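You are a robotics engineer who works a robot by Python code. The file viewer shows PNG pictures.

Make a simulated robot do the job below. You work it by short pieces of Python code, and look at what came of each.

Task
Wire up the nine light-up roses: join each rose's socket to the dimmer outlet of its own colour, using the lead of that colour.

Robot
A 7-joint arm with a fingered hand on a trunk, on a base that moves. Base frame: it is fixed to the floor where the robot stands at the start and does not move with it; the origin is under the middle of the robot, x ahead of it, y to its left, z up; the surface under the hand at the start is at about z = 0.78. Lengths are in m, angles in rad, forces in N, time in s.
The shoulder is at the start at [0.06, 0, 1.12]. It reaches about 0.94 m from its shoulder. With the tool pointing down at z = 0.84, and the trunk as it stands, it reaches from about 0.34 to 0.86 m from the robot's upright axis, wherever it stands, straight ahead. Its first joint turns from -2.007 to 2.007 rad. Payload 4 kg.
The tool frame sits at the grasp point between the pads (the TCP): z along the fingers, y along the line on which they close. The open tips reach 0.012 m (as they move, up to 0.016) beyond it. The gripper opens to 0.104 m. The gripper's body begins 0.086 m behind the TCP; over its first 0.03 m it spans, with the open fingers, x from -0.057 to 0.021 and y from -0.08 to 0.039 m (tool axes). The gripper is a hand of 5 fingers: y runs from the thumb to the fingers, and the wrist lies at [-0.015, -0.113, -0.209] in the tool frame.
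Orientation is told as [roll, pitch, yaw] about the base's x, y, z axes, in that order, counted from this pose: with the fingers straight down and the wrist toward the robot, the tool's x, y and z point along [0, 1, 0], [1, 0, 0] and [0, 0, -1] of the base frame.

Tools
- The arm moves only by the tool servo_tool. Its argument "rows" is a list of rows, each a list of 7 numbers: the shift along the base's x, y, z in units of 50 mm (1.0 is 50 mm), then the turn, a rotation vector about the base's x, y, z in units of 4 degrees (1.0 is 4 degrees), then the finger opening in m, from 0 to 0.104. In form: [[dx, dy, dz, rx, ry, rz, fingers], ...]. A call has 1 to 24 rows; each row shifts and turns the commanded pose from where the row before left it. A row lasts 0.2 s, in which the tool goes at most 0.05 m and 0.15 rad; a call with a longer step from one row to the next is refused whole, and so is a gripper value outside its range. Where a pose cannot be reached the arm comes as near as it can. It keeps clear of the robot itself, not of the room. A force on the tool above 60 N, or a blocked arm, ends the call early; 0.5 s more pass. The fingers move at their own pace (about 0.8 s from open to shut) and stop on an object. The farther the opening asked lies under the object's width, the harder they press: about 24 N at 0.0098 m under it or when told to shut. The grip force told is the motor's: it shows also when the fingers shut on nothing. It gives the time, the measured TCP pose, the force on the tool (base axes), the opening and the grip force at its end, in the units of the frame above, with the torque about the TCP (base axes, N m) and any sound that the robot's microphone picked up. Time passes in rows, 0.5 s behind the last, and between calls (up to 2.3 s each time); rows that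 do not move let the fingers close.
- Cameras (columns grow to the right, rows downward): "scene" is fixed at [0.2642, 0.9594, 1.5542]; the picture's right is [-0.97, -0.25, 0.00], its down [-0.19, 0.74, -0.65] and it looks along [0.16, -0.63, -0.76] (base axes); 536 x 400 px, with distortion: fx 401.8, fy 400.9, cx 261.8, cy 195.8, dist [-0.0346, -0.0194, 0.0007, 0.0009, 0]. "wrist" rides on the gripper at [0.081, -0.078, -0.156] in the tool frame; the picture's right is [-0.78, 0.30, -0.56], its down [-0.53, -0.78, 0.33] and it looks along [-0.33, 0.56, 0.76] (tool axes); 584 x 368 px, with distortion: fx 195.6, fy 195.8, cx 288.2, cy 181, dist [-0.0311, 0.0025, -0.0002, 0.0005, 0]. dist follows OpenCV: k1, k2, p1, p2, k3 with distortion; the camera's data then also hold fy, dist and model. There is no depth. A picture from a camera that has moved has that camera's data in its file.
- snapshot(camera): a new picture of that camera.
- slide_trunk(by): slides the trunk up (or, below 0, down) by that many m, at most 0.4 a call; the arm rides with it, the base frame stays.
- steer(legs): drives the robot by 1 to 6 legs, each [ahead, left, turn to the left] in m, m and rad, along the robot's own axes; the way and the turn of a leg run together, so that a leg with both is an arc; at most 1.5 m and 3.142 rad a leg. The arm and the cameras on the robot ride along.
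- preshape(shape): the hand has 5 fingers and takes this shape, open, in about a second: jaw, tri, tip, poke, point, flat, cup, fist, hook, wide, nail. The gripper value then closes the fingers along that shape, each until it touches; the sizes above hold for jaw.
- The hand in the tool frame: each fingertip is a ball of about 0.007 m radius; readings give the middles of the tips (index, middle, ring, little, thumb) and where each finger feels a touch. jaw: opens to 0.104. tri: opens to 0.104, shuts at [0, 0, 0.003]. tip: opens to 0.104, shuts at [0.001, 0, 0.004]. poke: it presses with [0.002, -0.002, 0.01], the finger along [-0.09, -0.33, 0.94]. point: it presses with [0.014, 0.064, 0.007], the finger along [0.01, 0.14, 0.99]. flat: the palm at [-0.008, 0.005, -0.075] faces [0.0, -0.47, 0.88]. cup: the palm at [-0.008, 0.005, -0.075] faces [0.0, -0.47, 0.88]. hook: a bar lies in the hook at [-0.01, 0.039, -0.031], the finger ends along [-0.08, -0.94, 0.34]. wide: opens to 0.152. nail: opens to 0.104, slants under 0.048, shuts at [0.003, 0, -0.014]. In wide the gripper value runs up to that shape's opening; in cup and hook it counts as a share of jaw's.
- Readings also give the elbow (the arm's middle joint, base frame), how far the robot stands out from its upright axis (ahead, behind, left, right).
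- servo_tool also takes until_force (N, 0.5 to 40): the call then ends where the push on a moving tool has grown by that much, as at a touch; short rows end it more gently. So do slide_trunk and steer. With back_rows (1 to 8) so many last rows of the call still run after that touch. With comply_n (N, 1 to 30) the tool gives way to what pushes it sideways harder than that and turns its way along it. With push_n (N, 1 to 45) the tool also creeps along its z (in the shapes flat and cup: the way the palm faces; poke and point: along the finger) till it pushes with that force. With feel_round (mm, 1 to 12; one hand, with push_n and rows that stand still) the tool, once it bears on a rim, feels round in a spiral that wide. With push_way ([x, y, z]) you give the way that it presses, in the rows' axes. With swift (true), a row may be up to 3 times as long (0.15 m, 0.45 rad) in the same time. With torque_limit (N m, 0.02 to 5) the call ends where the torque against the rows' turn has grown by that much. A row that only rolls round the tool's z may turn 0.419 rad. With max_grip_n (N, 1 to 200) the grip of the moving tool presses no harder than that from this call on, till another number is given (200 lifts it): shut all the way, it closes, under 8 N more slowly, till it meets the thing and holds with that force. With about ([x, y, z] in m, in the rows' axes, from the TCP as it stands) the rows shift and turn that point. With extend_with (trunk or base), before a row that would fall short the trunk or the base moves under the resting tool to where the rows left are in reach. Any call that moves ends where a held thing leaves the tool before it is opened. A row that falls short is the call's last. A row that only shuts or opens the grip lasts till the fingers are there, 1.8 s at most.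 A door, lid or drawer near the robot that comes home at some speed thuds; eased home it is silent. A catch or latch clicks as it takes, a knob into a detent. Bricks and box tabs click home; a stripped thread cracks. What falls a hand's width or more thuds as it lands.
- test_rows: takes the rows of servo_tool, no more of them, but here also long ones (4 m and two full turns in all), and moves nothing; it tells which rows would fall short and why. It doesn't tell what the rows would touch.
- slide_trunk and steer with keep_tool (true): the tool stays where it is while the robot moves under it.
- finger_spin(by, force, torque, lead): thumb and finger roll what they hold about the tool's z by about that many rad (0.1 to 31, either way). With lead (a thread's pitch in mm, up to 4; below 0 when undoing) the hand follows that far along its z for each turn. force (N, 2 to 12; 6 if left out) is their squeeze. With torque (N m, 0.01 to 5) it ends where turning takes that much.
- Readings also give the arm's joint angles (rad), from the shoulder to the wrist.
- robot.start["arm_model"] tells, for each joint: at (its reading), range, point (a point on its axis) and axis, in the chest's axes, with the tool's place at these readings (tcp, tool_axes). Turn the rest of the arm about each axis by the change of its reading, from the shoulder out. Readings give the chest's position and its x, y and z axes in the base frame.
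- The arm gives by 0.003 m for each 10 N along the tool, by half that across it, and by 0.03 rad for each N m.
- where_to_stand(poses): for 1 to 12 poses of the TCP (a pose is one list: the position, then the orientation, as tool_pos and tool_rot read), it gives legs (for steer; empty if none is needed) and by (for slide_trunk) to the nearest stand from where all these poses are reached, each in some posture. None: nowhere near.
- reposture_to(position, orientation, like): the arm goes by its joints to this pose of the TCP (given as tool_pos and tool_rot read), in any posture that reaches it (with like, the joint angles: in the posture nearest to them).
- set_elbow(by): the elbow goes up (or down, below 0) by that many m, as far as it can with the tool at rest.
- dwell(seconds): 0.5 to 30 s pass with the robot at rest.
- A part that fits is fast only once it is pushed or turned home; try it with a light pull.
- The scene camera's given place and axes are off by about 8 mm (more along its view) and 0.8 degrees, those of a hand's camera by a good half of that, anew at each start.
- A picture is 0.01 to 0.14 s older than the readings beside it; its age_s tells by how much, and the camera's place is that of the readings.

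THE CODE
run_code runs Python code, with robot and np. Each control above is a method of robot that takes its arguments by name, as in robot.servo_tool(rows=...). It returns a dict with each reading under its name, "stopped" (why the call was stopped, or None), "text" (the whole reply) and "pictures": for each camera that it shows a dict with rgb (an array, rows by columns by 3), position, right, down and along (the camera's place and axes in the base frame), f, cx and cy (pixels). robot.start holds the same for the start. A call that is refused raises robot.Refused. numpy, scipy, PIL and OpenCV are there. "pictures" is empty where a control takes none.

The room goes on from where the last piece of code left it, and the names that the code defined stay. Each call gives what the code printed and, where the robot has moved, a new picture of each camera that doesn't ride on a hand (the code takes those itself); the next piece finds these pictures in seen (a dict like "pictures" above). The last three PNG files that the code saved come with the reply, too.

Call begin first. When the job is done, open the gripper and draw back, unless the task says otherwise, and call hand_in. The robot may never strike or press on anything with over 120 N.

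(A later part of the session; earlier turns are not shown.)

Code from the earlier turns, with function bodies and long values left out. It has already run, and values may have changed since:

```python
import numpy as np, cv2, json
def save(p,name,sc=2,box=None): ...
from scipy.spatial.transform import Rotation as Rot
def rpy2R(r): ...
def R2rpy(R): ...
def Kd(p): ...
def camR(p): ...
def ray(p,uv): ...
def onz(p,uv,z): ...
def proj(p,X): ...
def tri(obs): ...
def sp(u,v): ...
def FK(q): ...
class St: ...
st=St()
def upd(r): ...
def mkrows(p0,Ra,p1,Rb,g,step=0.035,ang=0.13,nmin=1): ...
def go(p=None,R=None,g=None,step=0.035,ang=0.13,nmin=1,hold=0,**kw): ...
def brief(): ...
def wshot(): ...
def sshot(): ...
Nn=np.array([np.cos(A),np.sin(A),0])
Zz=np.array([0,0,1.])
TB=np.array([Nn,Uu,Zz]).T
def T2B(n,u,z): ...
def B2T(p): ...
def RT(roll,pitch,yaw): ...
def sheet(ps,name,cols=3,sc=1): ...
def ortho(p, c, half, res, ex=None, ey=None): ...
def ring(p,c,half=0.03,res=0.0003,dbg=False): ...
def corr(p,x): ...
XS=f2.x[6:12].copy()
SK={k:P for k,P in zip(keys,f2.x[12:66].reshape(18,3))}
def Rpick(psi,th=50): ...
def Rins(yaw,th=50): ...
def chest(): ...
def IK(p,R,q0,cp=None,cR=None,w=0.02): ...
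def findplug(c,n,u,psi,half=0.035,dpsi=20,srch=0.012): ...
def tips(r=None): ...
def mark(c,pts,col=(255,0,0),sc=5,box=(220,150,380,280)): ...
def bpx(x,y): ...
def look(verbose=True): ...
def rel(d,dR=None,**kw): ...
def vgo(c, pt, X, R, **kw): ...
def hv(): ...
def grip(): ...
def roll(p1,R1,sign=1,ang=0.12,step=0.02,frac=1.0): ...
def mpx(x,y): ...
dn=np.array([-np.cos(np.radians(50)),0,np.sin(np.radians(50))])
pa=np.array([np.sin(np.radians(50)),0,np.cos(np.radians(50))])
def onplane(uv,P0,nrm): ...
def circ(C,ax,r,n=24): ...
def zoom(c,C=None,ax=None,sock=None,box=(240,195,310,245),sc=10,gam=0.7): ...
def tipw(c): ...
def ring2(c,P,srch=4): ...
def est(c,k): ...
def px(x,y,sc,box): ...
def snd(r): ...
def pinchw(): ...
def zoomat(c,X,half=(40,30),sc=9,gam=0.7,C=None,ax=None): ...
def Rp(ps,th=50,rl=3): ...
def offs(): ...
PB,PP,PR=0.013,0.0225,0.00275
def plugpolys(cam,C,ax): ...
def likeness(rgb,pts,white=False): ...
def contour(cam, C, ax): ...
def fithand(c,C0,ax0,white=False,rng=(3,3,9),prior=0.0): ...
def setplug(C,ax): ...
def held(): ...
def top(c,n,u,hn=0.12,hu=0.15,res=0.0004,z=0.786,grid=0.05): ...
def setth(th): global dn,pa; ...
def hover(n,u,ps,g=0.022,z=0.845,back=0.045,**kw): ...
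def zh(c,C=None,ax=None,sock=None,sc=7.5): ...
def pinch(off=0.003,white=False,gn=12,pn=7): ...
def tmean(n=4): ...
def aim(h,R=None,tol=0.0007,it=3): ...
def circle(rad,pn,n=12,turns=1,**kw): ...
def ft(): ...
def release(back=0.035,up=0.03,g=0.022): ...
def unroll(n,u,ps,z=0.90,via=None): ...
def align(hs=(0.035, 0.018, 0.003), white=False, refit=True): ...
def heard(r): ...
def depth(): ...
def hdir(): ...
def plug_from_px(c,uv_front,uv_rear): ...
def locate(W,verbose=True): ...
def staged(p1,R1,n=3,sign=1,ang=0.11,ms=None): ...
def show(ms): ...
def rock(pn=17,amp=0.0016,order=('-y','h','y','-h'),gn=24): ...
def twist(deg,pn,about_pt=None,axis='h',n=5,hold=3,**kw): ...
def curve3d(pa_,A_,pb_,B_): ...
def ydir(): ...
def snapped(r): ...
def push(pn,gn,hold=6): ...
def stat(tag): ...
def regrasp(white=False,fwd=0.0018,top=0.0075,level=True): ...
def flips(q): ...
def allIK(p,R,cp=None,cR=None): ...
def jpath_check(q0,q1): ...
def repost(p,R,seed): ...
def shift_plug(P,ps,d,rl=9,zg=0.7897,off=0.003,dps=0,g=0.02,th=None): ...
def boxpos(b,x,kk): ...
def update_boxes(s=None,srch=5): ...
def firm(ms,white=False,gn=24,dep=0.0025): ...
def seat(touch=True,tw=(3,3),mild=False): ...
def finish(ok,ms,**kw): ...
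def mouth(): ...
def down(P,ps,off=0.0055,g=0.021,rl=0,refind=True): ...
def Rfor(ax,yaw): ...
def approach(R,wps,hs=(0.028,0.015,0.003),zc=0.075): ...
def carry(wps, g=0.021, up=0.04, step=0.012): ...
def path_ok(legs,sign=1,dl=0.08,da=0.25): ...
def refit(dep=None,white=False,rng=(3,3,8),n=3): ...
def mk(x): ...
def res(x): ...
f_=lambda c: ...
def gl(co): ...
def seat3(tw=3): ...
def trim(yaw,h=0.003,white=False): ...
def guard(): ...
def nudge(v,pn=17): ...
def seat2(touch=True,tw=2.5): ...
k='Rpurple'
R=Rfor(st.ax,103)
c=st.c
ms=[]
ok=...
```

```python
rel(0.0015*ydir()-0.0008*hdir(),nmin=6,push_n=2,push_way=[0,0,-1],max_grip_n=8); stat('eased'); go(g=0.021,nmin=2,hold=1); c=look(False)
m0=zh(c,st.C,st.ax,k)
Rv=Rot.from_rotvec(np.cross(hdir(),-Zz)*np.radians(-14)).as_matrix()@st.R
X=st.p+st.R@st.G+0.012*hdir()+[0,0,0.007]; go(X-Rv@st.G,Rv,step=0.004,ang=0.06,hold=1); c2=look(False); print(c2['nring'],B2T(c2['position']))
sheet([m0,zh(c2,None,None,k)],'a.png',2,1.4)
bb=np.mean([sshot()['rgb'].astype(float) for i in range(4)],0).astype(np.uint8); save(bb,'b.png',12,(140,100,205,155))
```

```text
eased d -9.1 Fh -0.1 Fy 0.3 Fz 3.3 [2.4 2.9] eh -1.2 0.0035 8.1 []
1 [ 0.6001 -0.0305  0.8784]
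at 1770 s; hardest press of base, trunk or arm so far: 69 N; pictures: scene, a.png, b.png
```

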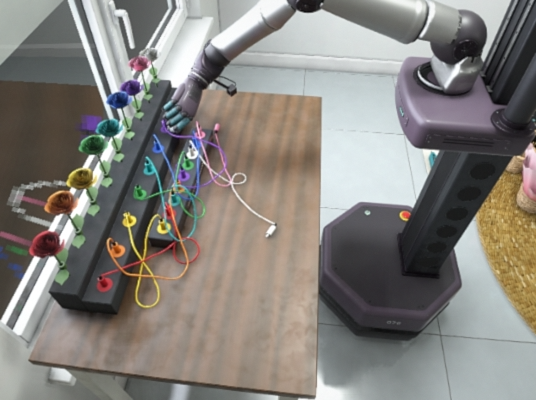

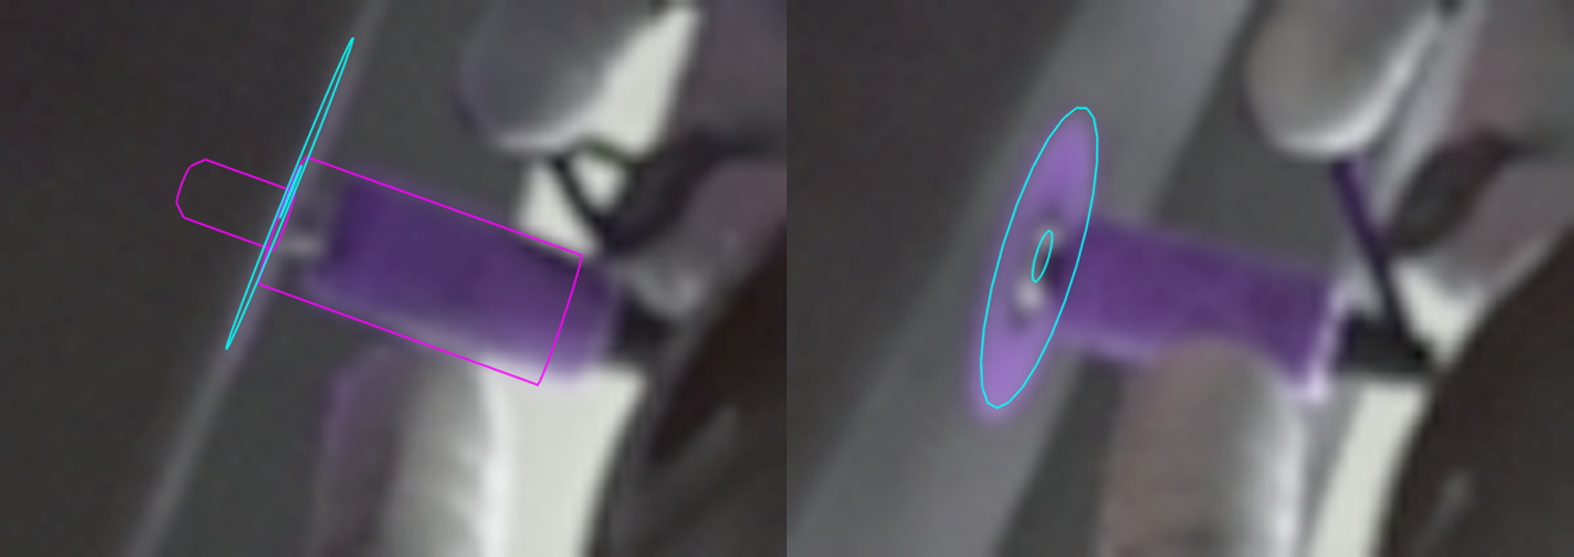

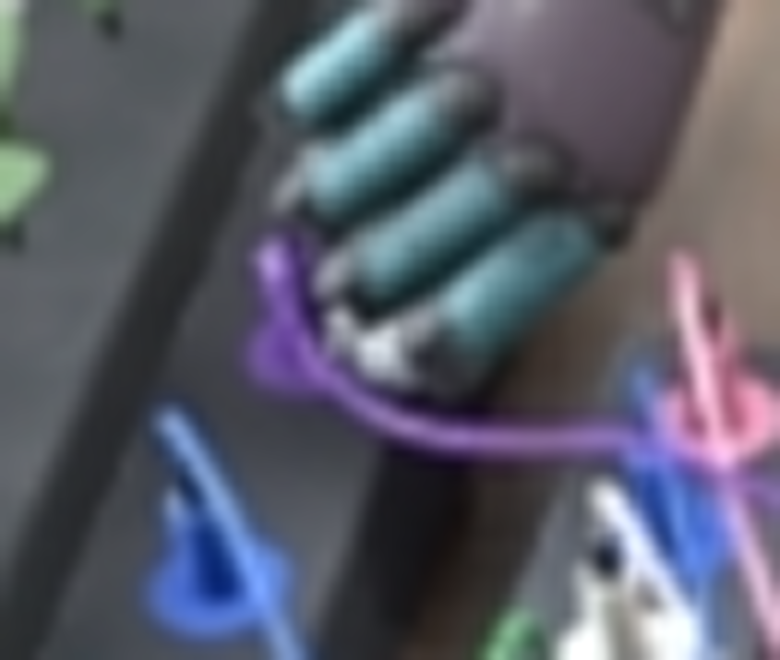

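```python
def regrip(c,yaw,pin=0.0055,white=False,extra=0.0008):
    Cw_=SK[k]+[0,0,PP-pin]; Rg_=Rfor(pa,yaw); Cs_=st.G+0.006*pa+0.0008*dn+np.array([0,-0.002,0]); fw_=Rg_@dn; fw_[2]=0; fw_/=np.linalg.norm(fw_)
    vgo(c,Cs_,Cw_-0.005*fw_,Rg_,step=0.003,ang=0.06,hold=1); c=look(False)
    C,ax=fithand(c,Cs_+0.005*dn,c['TR'].T@(-Zz),white,rng=(3,3,6)); ms=[zh(c,C,ax,k)]
    d=C-(Cs_+0.005*dn); rel(st.R@d+(0.005+extra)*fw_,step=0.002,hold=1); print(ft(),st.r.get('touch')); ms.append(zh(wshot()))
    go(g=0,nmin=4,max_grip_n=7); stat('regrip'); c=look(False); C,ax=fithand(c,Cs_+0.0005*dn,ax,white,rng=(3,3,6)); setplug(C,ax); ms.append(zh(c,C,ax,k)); return ms
ms=regrip(c2,103); sheet(ms,'b.png',4,0.75)
if held():
    ok,ms=seat2(False); finish(ok,ms,up=0.05,back=0.02)
```

```text
fit [ 1.31 -0.93  1.62] 0.55 C [ 6.8 -2.9 -6. ] ax [0.901 0.027 0.432]
F(nuz) [-0.1  0.9  0. ] T [ 0.03 -0.    0.02] None
regrip d -6.0 Fh 0.2 Fy 0.6 Fz 0.2 [3.  2.1] eh 0.2 0.0057 3.8 []
fit [ 0.25 -2.02  5.18] 0.58 C [  8.   -4.  -10.4] ax [0.895 0.117 0.43 ]
4 -7.3 F(nuz) [-0.7  0.9  3.4] T [-0.01  0.04  0.03] 0.0046 22.4 []
8 -6.6 F(nuz) [-0.  -0.1  7.6] T [-0.03  0.03  0.03] 0.0046 21.9 []
13 -12.0 F(nuz) [-0.  -0.5  9.7] T [-0.05  0.09 -0.05] 0.0046 21.2 ['heard: snap']
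16 -12.9 F(nuz) [-1.3 -1.  15.1] T [-0.05  0.09  0.  ] 0.0045 23.8 []
end d -12.9 Fh 1.5 Fy -0.7 Fz 15.1 [4.  2.8] eh 2.4 0.0045 23.8 []
SNAP
rel F(nuz) [ 0.  -0.2  0.8] T [ 0.01 -0.03 -0.02] None
F(nuz) [-0.1 -0.5 -1.1] T [-0.01  0.01  0.  ]
at 1790 s; hardest press of base, trunk or arm so far: 69 N; pictures: scene, b.png, a.png
```

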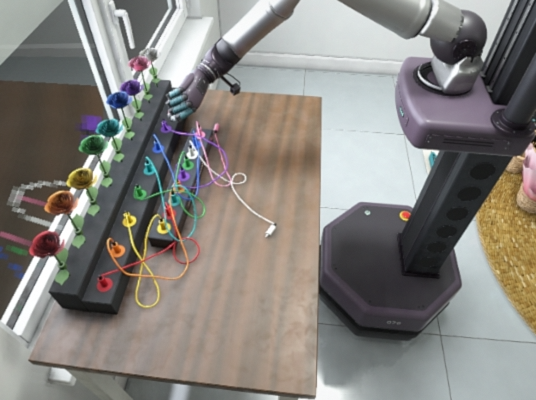

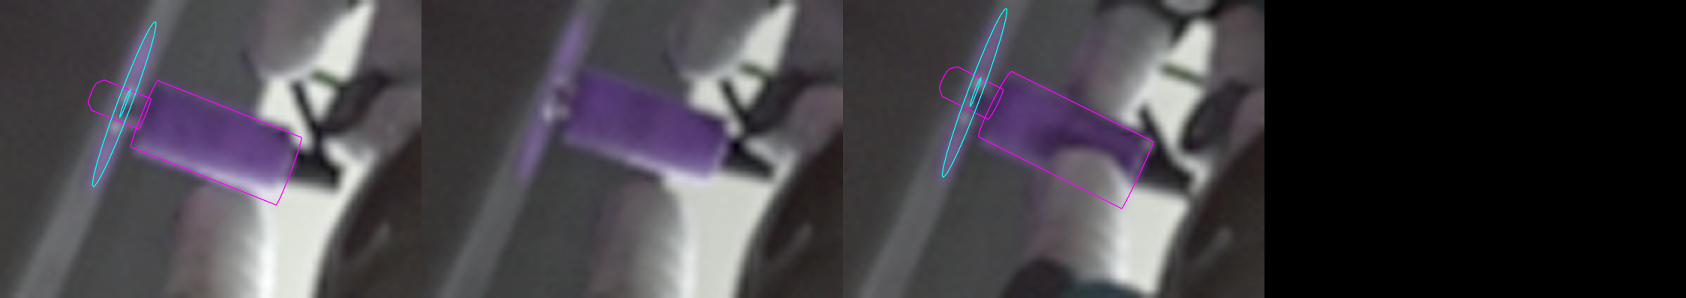

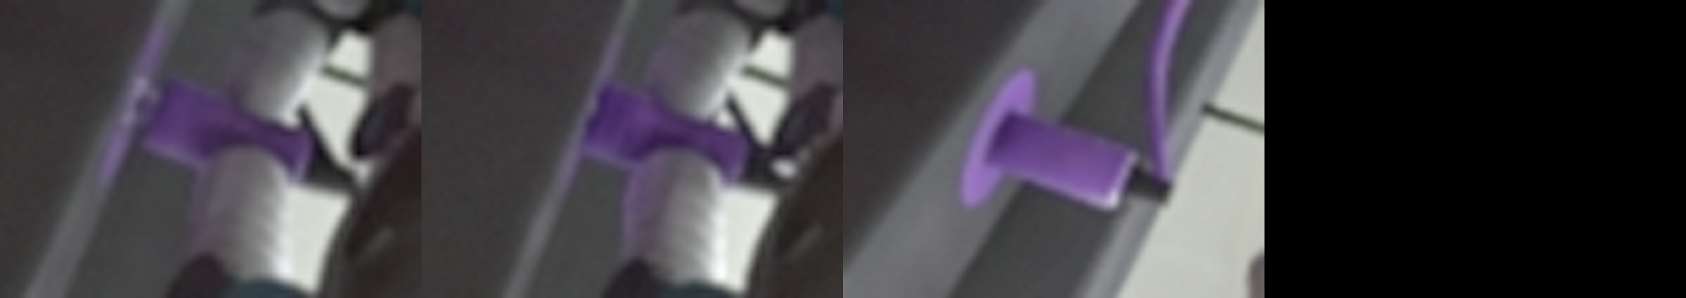

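```python
k='Rpink'
go(T2B(.70,.05,1.0),step=0.02); Ra=Rp(-20,st.th,0)[0]
if path_ok([(T2B(.58,.0,1.03),st.R),(T2B(.52,-.03,.97),Ra)],-1):
    unroll(.52,-.03,-20,z=0.97,via=(.58,.0,1.03)); go(T2B(.50,-.02,.91)-Ra@st.G,Ra,hold=1); brief(); c=look(False); save(top(c,.60,0.03,.13,.15,0.0003),'b.png',1)
s=sshot(); save(s['rgb'][70:270,100:300],'c.png',4.5)
```

```text
[2, 13] every row is in reach
p [0.502  0.0494 0.8946] rpy [  28.4    0.1 -101.6] F [0.0, 0.0, -0.2] op 0.0231 0.1 q [-1.016, 1.087, -1.033, 1.972, 0.166, 0.497, 2.244] base [-0.0051, 0.0425, 0.147] chz 1.1206
at 1800 s; hardest press of base, trunk or arm so far: 69 N; pictures: scene, b.png, c.png
```

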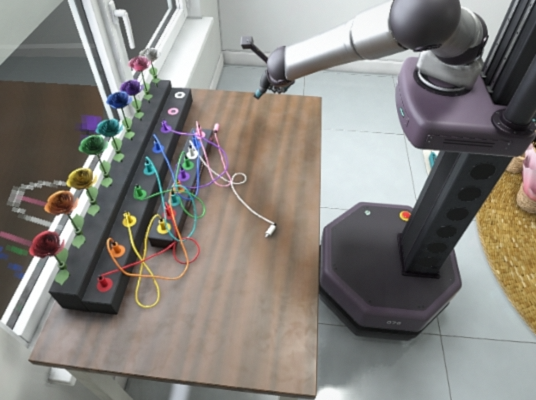

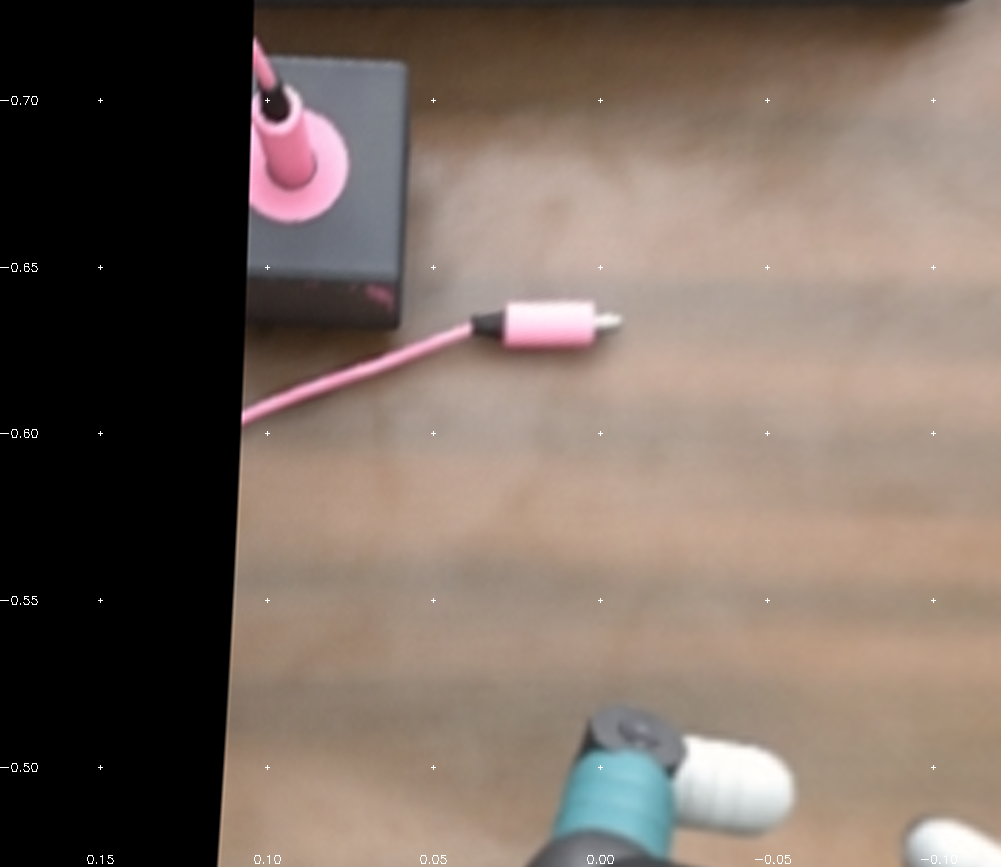

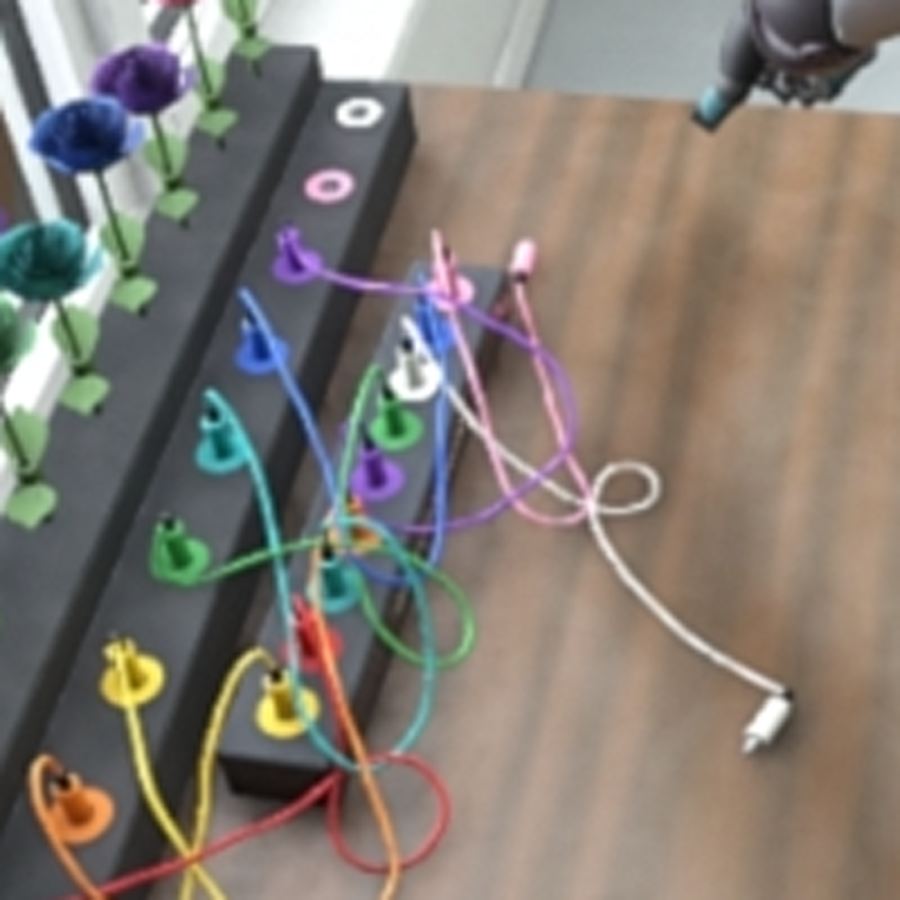

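```python
Rb=Rp(91,st.th,0)[0]; Rc=Rp(128,st.th,0)[0]
assert path_ok([(T2B(.55,-.04,.90),Rp(40,st.th,0)[0]),(T2B(.63,-.02,.85),Rb),(T2B(.6325,.02,.775),Rb),(T2B(.56,-.04,.78),Rc)])
go(T2B(.55,-.04,.90),Rp(40,st.th,0)[0]); P,ps,im=hover(.6325,.0155,91,back=0.035); save(im,'b.png',1.5); brief()
Ra,a_=Rp(ps,st.th,0); X=P+0.003*a_; X[2]=0.812; vgo(st.c,st.G,X,Ra,g=0.022,step=0.012,hold=1); c=look(False)
X[2]=0.798; vgo(c,st.G,X,Ra,step=0.006,hold=1); c=look(False); print(ft()); ms=[zh(c)]
X[2]=0.787; vgo(c,st.G,X,Ra,step=0.001,until_force=1.8); c=look(False); print(B2T(c['TP']+c['TR']@st.G),st.r.get('touch')); ms.append(zh(c))
go(g=0,nmin=4,max_grip_n=5); grip(); rel([0,0,0.008],step=0.002,hold=1); grip(); ms.append(zh(wshot())); print(offs())
if held(): print(carry([(.60,-.01,.815,100),(.555,-.04,.812,128)]))
sheet(ms,'a.png',4,0.75); brief()
Ra=Rp(30,st.th,0)[0]; go(T2B(.50,-.06,.90)-Ra@st.G,Ra,hold=1); c=look(False); save(top(c,.57,0.0,.11,.14,0.0003),'c.png',1); brief()
```

```text
[5, 9, 11, 14] every row is in reach
plug [0.6327 0.016  0.786 ] 90.0 2918
p [0.6295 0.0771 0.8314] rpy [27.8  0.3  9.2] F [0.3, -0.4, 1.0] op 0.0231 0.1 q [-0.075, 1.14, -0.611, 1.545, -1.262, -0.986, 1.676] base [-0.0051, 0.0425, 0.147] chz 1.1214
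F(nuz) [ 0.1 -0.7  1. ] T [-0.01 -0.03  0.  ]
STOPPED: stopped in row 11: the force on the tool changed by as much as was asked; the commanded pose now lies on the row's line, as far along as the tool got
[0.6338 0.0191 0.7908] [None, [-0.0119, 0.0015, -0.0241], None, None, None]
op 0.0061 ff 3.2 tips [0.0029, 0.0091, -0.0132] [0.003, -0.0132, -0.0149] touch [[0.0019, 0.0035, -0.0097], None, None, None, [0.0016, -0.0085, -0.011]] F [0.04, 0.1, 0.49] t 1812.1
op 0.0061 ff 2.6 tips [0.0029, 0.0091, -0.0132] [0.003, -0.0132, -0.0149] touch [[0.0015, 0.004, -0.0094], None, None, None, [0.0019, -0.0083, -0.0113]] F [0.5, -0.4, -0.9] t 1813.4
[4.  3.7]
STOPPED: stopped in row 8: the force on the tool changed by as much as was asked; the commanded pose now lies on the row's line, as far along as the tool got
set z 0.7916
True
p [0.5525 0.0425 0.8159] rpy [27.8 -0.1 46.2] F [0.0, -0.7, -1.2] op 0.0216 0.1 q [0.056, 1.241, -0.646, 1.386, -1.634, -1.4, 1.349] base [-0.0051, 0.0425, 0.147] chz 1.1214
p [0.508  0.0137 0.8866] rpy [ 28.2   0.1 -52. ] F [0.2, 0.4, 0.4] op 0.0216 0.1 q [-0.464, 0.801, -0.723, 2.257, -0.194, -0.499, 1.522] base [-0.0051, 0.0425, 0.147] chz 1.1205
at 1826 s; hardest press of base, trunk or arm so far: 69 N; pictures: scene, b.png, a.png, c.png
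```

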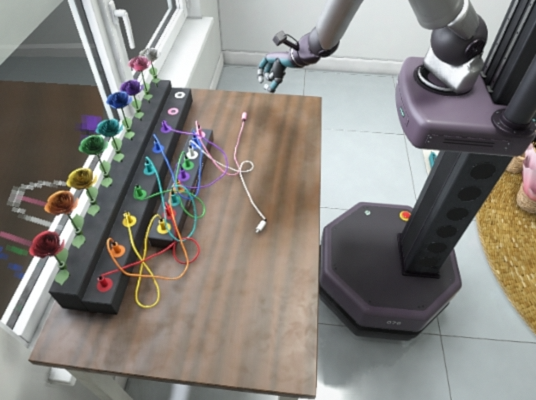

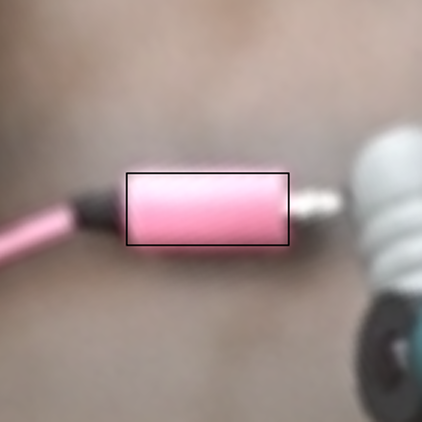

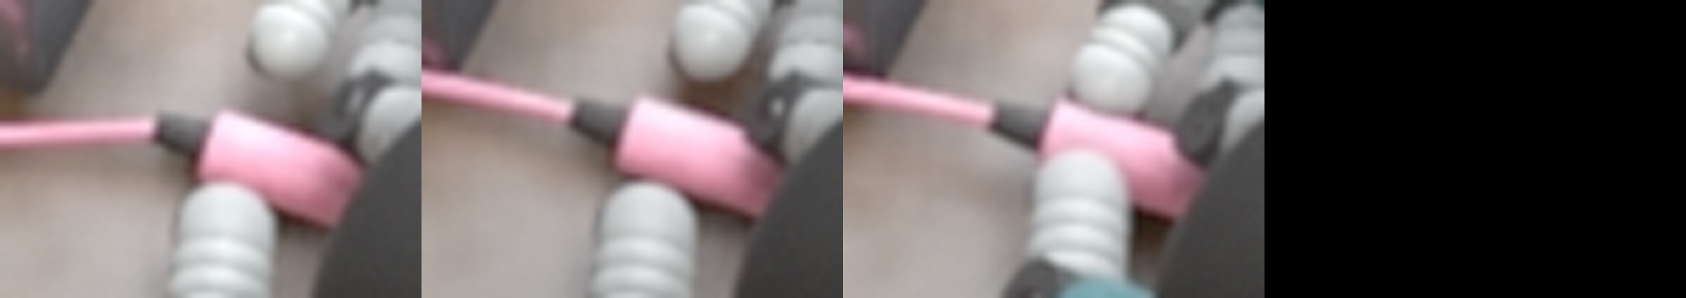

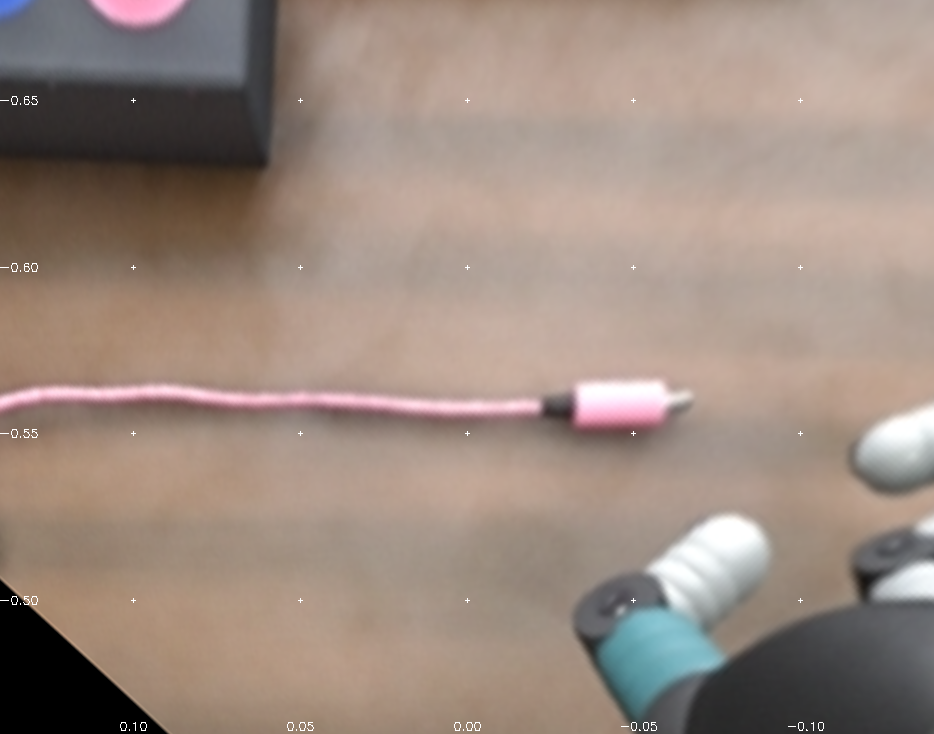

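```python
Ra=Rp(0,st.th,0)[0]; go(T2B(.42,.06,.97)-Ra@st.G,Ra); go(T2B(.43,.13,.92)-Ra@st.G,Ra,hold=1); c=look(False); c['rgb']=np.mean([wshot()['rgb'].astype(float) for i in range(3)],0).astype(np.uint8); save(top(c,.57,0.16,.12,.14,0.00028,z=0.80),'a.png',1); brief()
bb=np.mean([sshot()['rgb'].astype(float) for i in range(4)],0).astype(np.uint8); save(bb,'b.png',8,(160,105,280,240))
```

```text
p [0.4119 0.1892 0.9077] rpy [ 27.8  -0.2 -81.9] F [0.5, 0.1, -0.6] op 0.0216 0.0 q [-1.616, 1.161, -1.192, 2.147, 0.49, 0.546, 2.011] base [-0.0051, 0.0425, 0.147] chz 1.1209
at 1829 s; hardest press of base, trunk or arm so far: 69 N; pictures: scene, a.png, b.png
```

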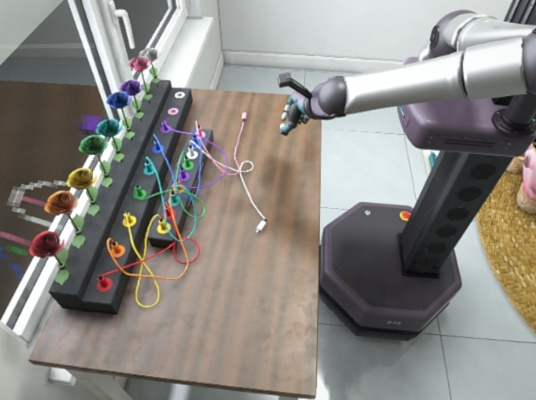

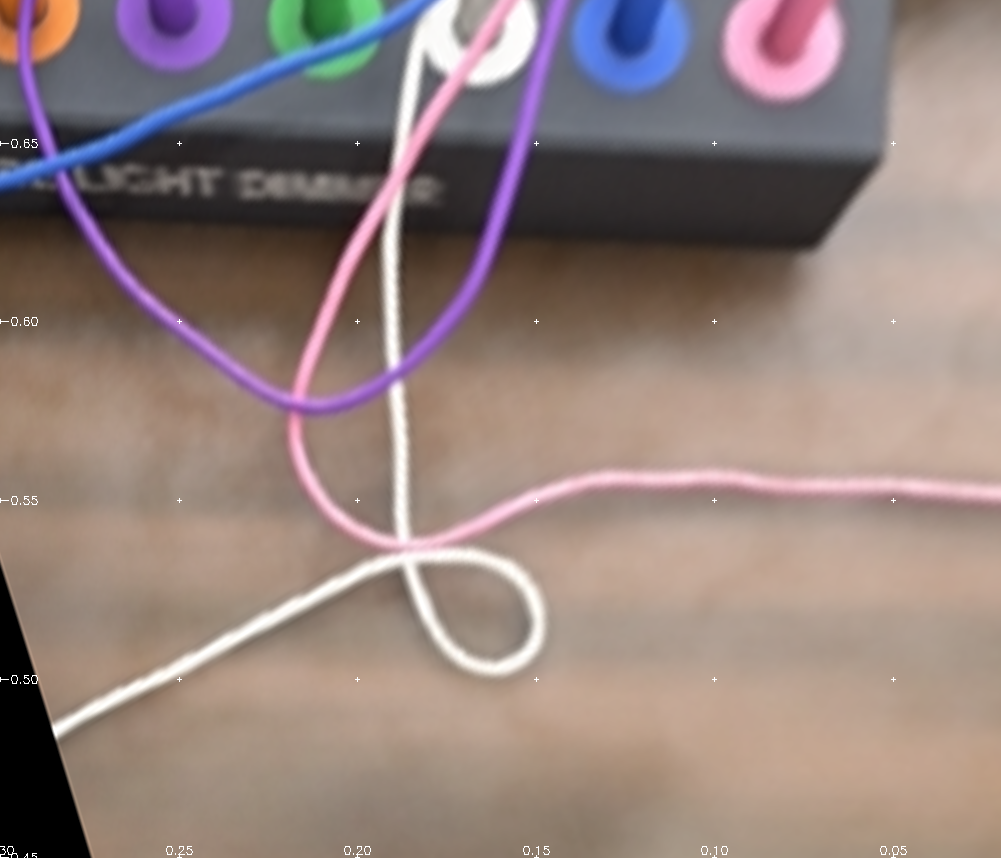

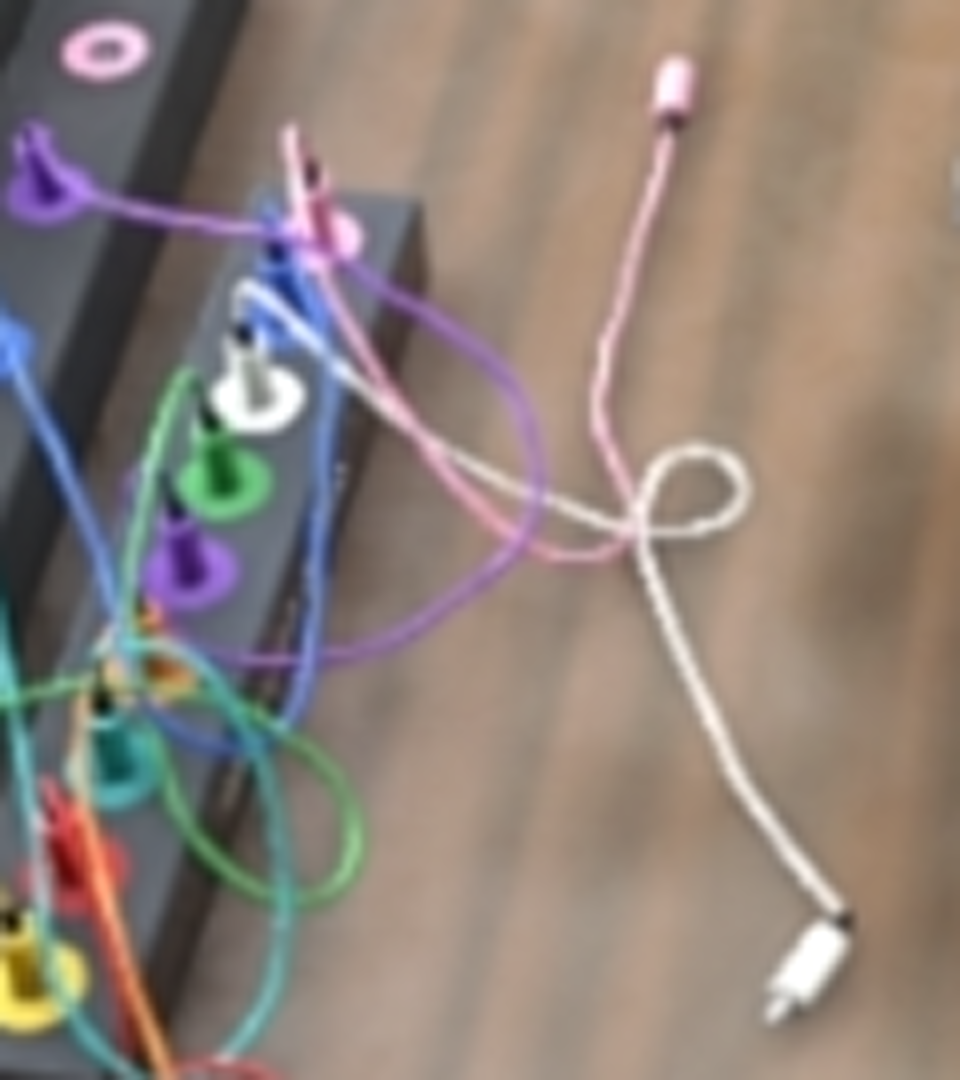

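```python
Ra=Rp(-45,st.th,0)[0]; go(T2B(.52,.0,.90)-Ra@st.G,Ra,hold=1); c=look(False); P,ps,sc_,im=findplug(c,.5585,-.046,-86); print(B2T(P),ps,sc_); brief()
m=shift_plug(P+T2B(0,.002,0),-46,(0.005,0.012),rl=0,off=0.0,dps=16,g=0.029); sheet(m,'c.png',4,0.75)
P,ps,im=hover(.565,-.034,-35,dpsi=25); save(top(st.c,.57,-0.02,.07,.10,0.0003),'b.png',1); brief()
```

```text
[ 0.5587 -0.0473  0.786 ] -89.0 2634.7576
p [0.5211 0.0687 0.8836] rpy [  28.2   -0.1 -126.5] F [0.6, 0.4, -0.8] op 0.0216 0.1 q [-1.002, 1.403, -1.234, 1.628, 0.56, 1.086, 2.307] base [-0.0051, 0.0425, 0.147] chz 1.1199
down [-0.4491 -0.8437  2.8966] None
op 0.0065 ff 3.3 tips [0.0041, 0.0094, -0.0132] [0.0024, -0.0147, -0.015] touch [[0.005, 0.0056, -0.0111], None, None, None, [0.0021, -0.0085, -0.0141]] F [0.07, -0.14, 0.11] t 1837.4
op 0.0065 ff 3.6 tips [0.004, 0.0095, -0.0135] [0.0028, -0.0119, -0.0156] touch [[0.0036, 0.005, -0.0109], None, None, None, [0.0021, -0.0083, -0.0143]] F [0.6, -0.7, 1.2] t 1839.0
op 0.0065 ff 3.9 tips [0.004, 0.0095, -0.0135] [0.0028, -0.0119, -0.0156] touch [[0.0034, 0.0053, -0.0115], None, None, None, [0.0017, -0.0087, -0.0139]] F [-0.8, 0.3, -0.2] t 1840.3
STOPPED: stopped in row 6: the force on the tool changed by as much as was asked; the commanded pose now lies on the row's line, as far along as the tool got
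plug [ 0.568  -0.0448  0.786 ] -60.0 1802
p [0.5275 0.0676 0.8286] rpy [  28.     0.  -116.9] F [0.0, 0.0, 0.5] op 0.0213 0.0 q [-1.0, 1.456, -1.129, 1.669, 0.588, 0.86, 2.248] base [-0.0051, 0.0425, 0.147] chz 1.1199
at 1846 s; hardest press of base, trunk or arm so far: 69 N; pictures: scene, c.png, b.png
```

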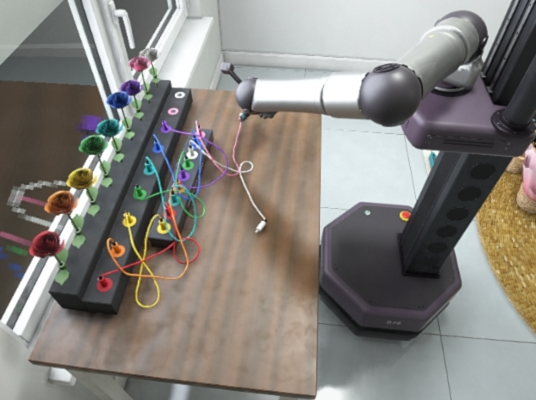

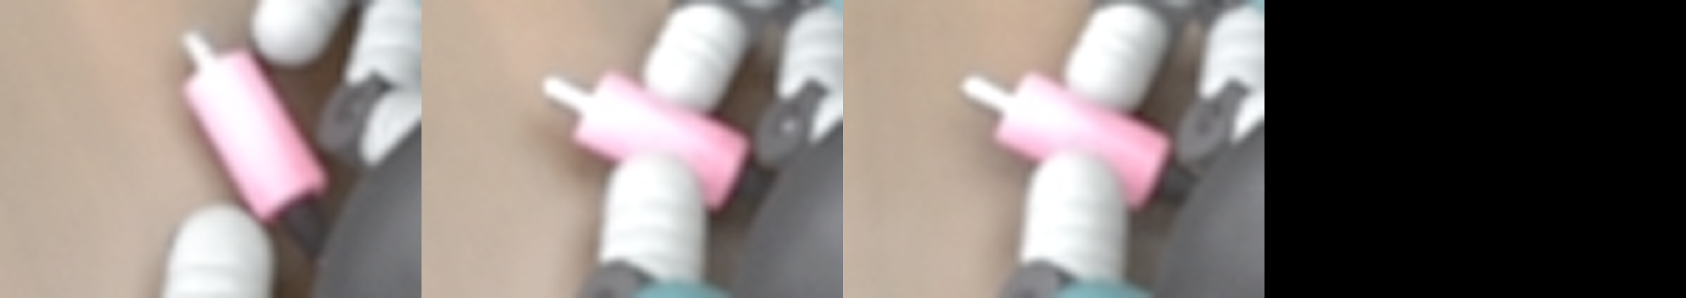

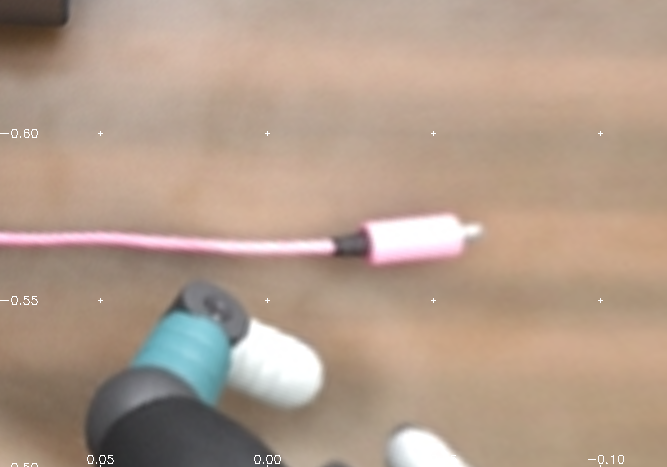

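```python
r=upd(robot.set_elbow(by=0.10)); brief()
P,ps,im=hover(.568,-.0445,-65,dpsi=25); brief(); Ra=Rp(-66,st.th,0)[0]
assert path_ok([(T2B(.568,-.04,.775),Ra)])
a_=TB@np.array([np.cos(np.radians(ps)),np.sin(np.radians(ps)),0]); ah=Rp(-66,st.th,0)[1]
down(P-0.0055*a_+0.0055*ah,-66.,g=0.024,refind=False); guard(); ms=pinch(0.0055); firm(ms); sheet(ms,'a.png',4,0.75); brief()
```

```text
p [0.5277 0.0676 0.8287] rpy [  28.    -0.1 -116.8] F [0.7, 1.0, -1.0] op 0.0223 0.1 q [-0.784, 1.168, -0.747, 1.669, -0.068, 0.768, 2.721] base [-0.0051, 0.0425, 0.147] chz 1.1195
plug [ 0.5672 -0.0438  0.786 ] -85.0 2846
p [0.5463 0.0715 0.8336] rpy [  28.     0.  -146.9] F [-0.7, 0.8, -0.6] op 0.0223 0.1 q [-0.618, 1.295, -0.773, 1.267, 0.169, 1.3, 2.902] base [-0.0051, 0.0425, 0.147] chz 1.119
[1] every row is in reach
STOPPED: stopped in row 4: the force on the tool changed by as much as was asked; the commanded pose now lies on the row's line, as far along as the tool got
down [-2.6  5.7  2.4] [None, None, None, None, [-0.002, -0.0229, -0.0079]]
op 0.0068 ff 12.9 tips [0.0034, 0.0084, -0.014] [0.0022, -0.0117, -0.0163] touch [[0.0023, 0.0069, -0.0108], None, None, None, [0.0014, -0.0074, -0.0135]] F [-0.15, -0.09, 5.89] t 1858.5
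z 0.788
fit [ 0.26 -0.13 -1.01] 0.72 C [  7.1  -1.1 -10. ] ax [ 0.883 -0.018  0.469]
op 0.0062 ff 5.6 tips [0.0036, 0.009, -0.0131] [0.0031, -0.0136, -0.0151] touch [[0.004, 0.0046, -0.0113], None, None, None, [0.0022, -0.008, -0.0134]] F [0.0, 0.5, -0.9] t 1859.9
[1.4 1.9]
fit [ 0.66 -0.21  4.61] 0.72 C [ 7.7 -1.4 -9.7] ax [0.881 0.063 0.469]
op 0.0057 ff 11.1 tips [0.0036, 0.009, -0.0131] [0.0021, -0.0136, -0.016] touch [[0.0041, 0.004, -0.0124], None, None, None, [0.0024, -0.0082, -0.0135]] F [0.16, 0.2, -0.27] t 1861.1
fit [  0.7    0.65 -11.27] 0.69 C [ 8.1 -0.7 -9. ] ax [ 0.875 -0.133  0.465]
[0.4 2.1]
p [0.5669 0.0374 0.7859] rpy [  27.8   -0.2 -148. ] F [0.16, 0.2, -0.27] op 0.0057 11.1 q [-0.506, 1.415, -0.754, 1.148, 0.19, 1.272, 2.894] base [-0.0051, 0.0425, 0.147] chz 1.119
at 1861 s; hardest press of base, trunk or arm so far: 69 N; pictures: scene, a.png
```

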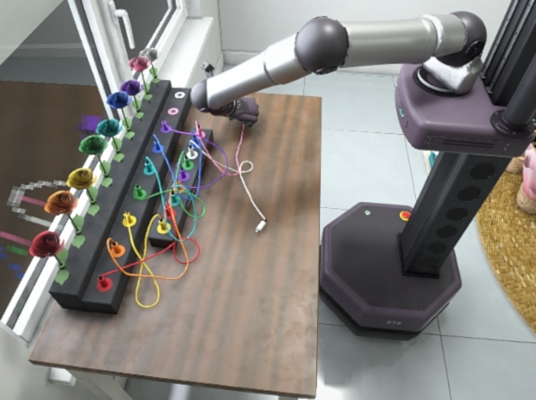

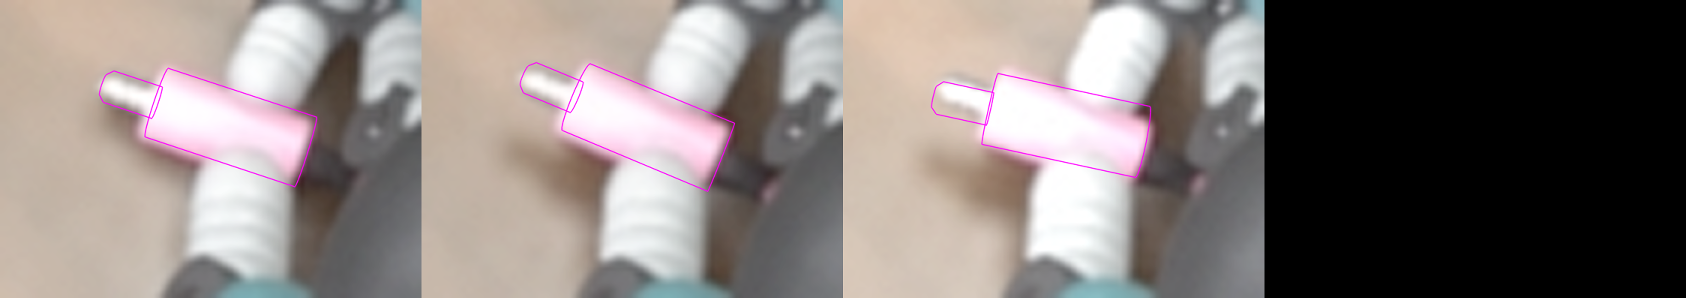

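```python
setplug(np.array([.0076,-.0022,-.0093]),pa.copy()); R=Rfor(st.ax,104)
ok=held() and path_ok([(T2B(.56,-.02,.87),st.R),(T2B(.60,-.01,.96),R),(T2B(.74,.0,.95),R),(SK[k]-R@st.tip-[0,0,.015],R)],1)
if ok:
    go(T2B(.56,-.02,.87),step=0.02); print(staged(T2B(.60,-.01,.96),R,sign=1)); brief(); go(SK[k]+[0,0,.10]-R@st.tip-0.01*Nn,R,step=0.016); m=refit(n=1); R=Rfor(st.ax,104)
    ok=approach(R,[]); c=st.c; save(zh(c,st.C,st.ax,k,sc=10),'a.png',1); save(m,'b.png',1); print(offs(),st.r['opening'])
```

```text
[2, 11, 13, 15] every row is in reach
0.0057 10.8 [0.1 0.4] | 0.0051 11.3 [1.  2.8] | 0.005 10.5 [1.5 1.7] | 
True
p [0.5941 0.0753 0.9598] rpy [-64.6   0.1 112.3] F [-0.2, 0.9, 0.2] op 0.005 10.5 q [0.281, 0.824, -0.262, 1.777, 1.62, 1.347, 2.445] base [-0.0051, 0.0425, 0.147] chz 1.117
fit [ 0.27 -0.59  4.57] 0.63 C [ 7.5 -2.8 -8.6] ax [0.88  0.08  0.468]
offs [1.2 3.3] dep 0.0031
F(nuz) [ 0.2 -0.5 -0.3] T [0.   0.   0.03]
p [0.7581 0.1194 0.8967] rpy [-64.3   4.4 112.1] F [-0.1, 1.1, -0.4] op 0.0053 10.3 q [0.187, 1.197, -0.22, 1.14, 1.669, 1.162, 2.695] base [-0.0051, 0.0425, 0.147] chz 1.1184
est [-1.1  0.  42.4] filt [-1.1  0.  42.4] rings 2 ax [2.3 0.7]
est [-0.5 -1.1 28.6] filt [-0.1 -0.7 28.5] rings 2 ax [2.2 0.8]
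est [-1.5  0.1 15.5] filt [-0.8  0.4 15.3] rings 2 ax [2.2 0.7]
est [-0.4  0.2  2.9] filt [-0.2  0.2  2.9] rings 2 ax [2.6 0.6]
F(nuz) [ 0.7  0.2 -0.3] T [-0.02  0.03  0.01] cam [ 0.6097 -0.1081  0.8573]
[1.2 2.4] 0.0053
at 1877 s; hardest press of base, trunk or arm so far: 69 N; pictures: scene, a.png, b.png
```

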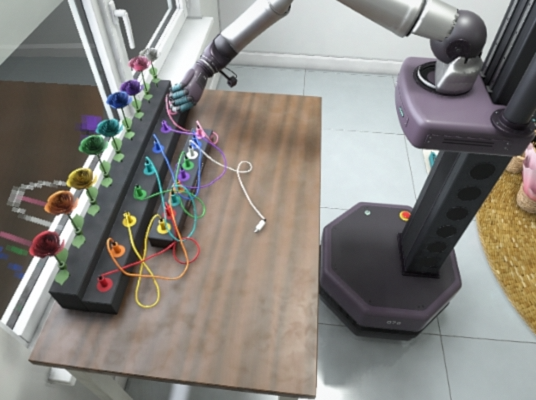

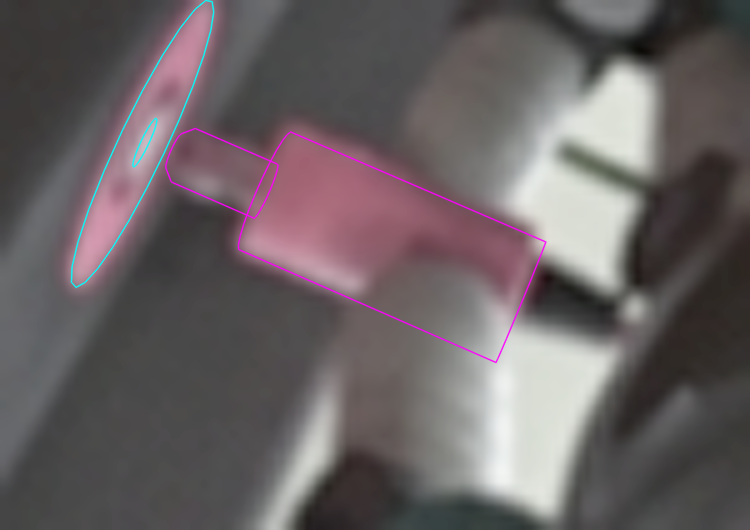

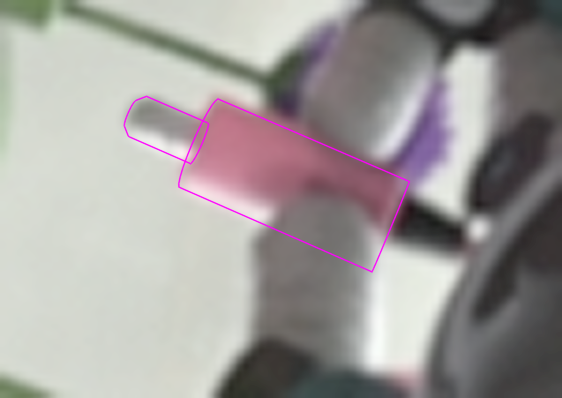

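```python
rel(-0.0003*ydir()); ok,ms=seat2(); finish(ok,ms,up=0.05,back=0.025)
```

```text
STOPPED: stopped in row 9: the force on the tool changed by as much as was asked; the commanded pose now lies on the row's line, as far along as the tool got
touch d -3.8 Fh -0.2 Fy 0.2 Fz 0.6 [2.2 2.6] eh -0.5 0.0043 11.0 []
4 -3.8 F(nuz) [-0.1  0.7  2.9] T [-0.04  0.04  0.01] 0.0043 21.9 []
8 -4.8 F(nuz) [0.1 0.4 6.7] T [-0.07  0.06  0.  ] 0.0043 22.2 []
13 -7.4 F(nuz) [-0.2 -0.3 11.1] T [-0.05  0.13  0.03] 0.005 22.2 []
17 -11.8 F(nuz) [ 0.  -0.6 12.4] T [-0.05  0.15 -0.03] 0.0049 23.6 ['heard: snap']
16 -11.8 F(nuz) [-0.2 -1.  15.9] T [-0.06  0.15  0.06] 0.005 23.6 []
end d -11.8 Fh 0.5 Fy -0.9 Fz 15.9 [3.9 2.7] eh -1.0 0.005 23.6 []
SNAP
rel F(nuz) [ 0.7 -0.   0.8] T [ 0.01 -0.   -0.01] None
F(nuz) [ 0.6 -0.7 -0.1] T [0.   0.01 0.  ]
at 1896 s; hardest press of base, trunk or arm so far: 69 N; pictures: scene, a.png
```

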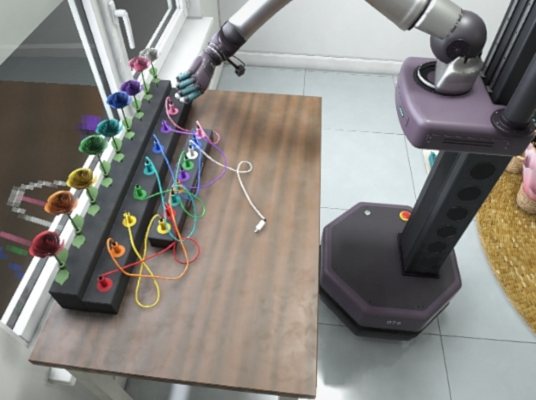

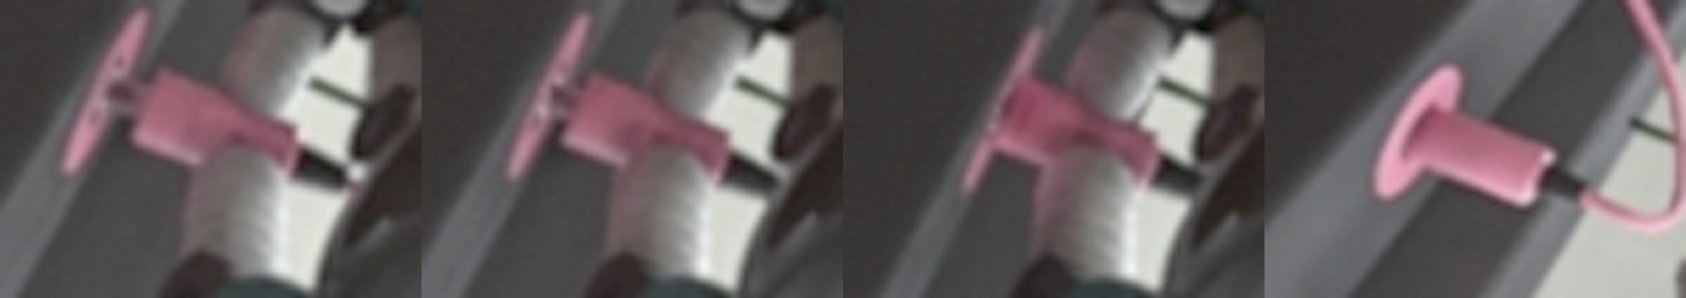

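```python
k='Rwhite'
go(T2B(.70,-.02,1.0),step=0.02); s=sshot(); save(s['rgb'][70:270,130:300],'c.png',5); save(top(corr(s,XS),.50,.28,.12,.16,0.0005),'a.png',1)
Ra=Rp(10,st.th,0)[0]; Rb=Rp(55,st.th,0)[0]
if path_ok([(T2B(.56,.0,1.04),st.R),(T2B(.48,.15,1.0),Ra),(T2B(.43,.30,.90),Rb),(T2B(.465,.345,.775),Rb)],-1):
    unroll(.48,.15,10,z=1.0,via=(.56,.0,1.04)); go(T2B(.42,.29,.89),Rb,hold=1); brief()
    c=look(False); save(top(c,.50,.32,.10,.14,0.0004),'b.png',1)
```

```text
[2, 15, 19, 21] every row is in reach
p [0.3735 0.3479 0.8907] rpy [ 27.8   0.2 -26.6] F [0.5, 0.3, -0.3] op 0.0214 0.1 q [-1.737, 1.033, -1.042, 2.236, -0.648, -0.183, 2.602] base [-0.0051, 0.0425, 0.147] chz 1.1206
at 1907 s; hardest press of base, trunk or arm so far: 69 N; pictures: scene, c.png, a.png, b.png
```

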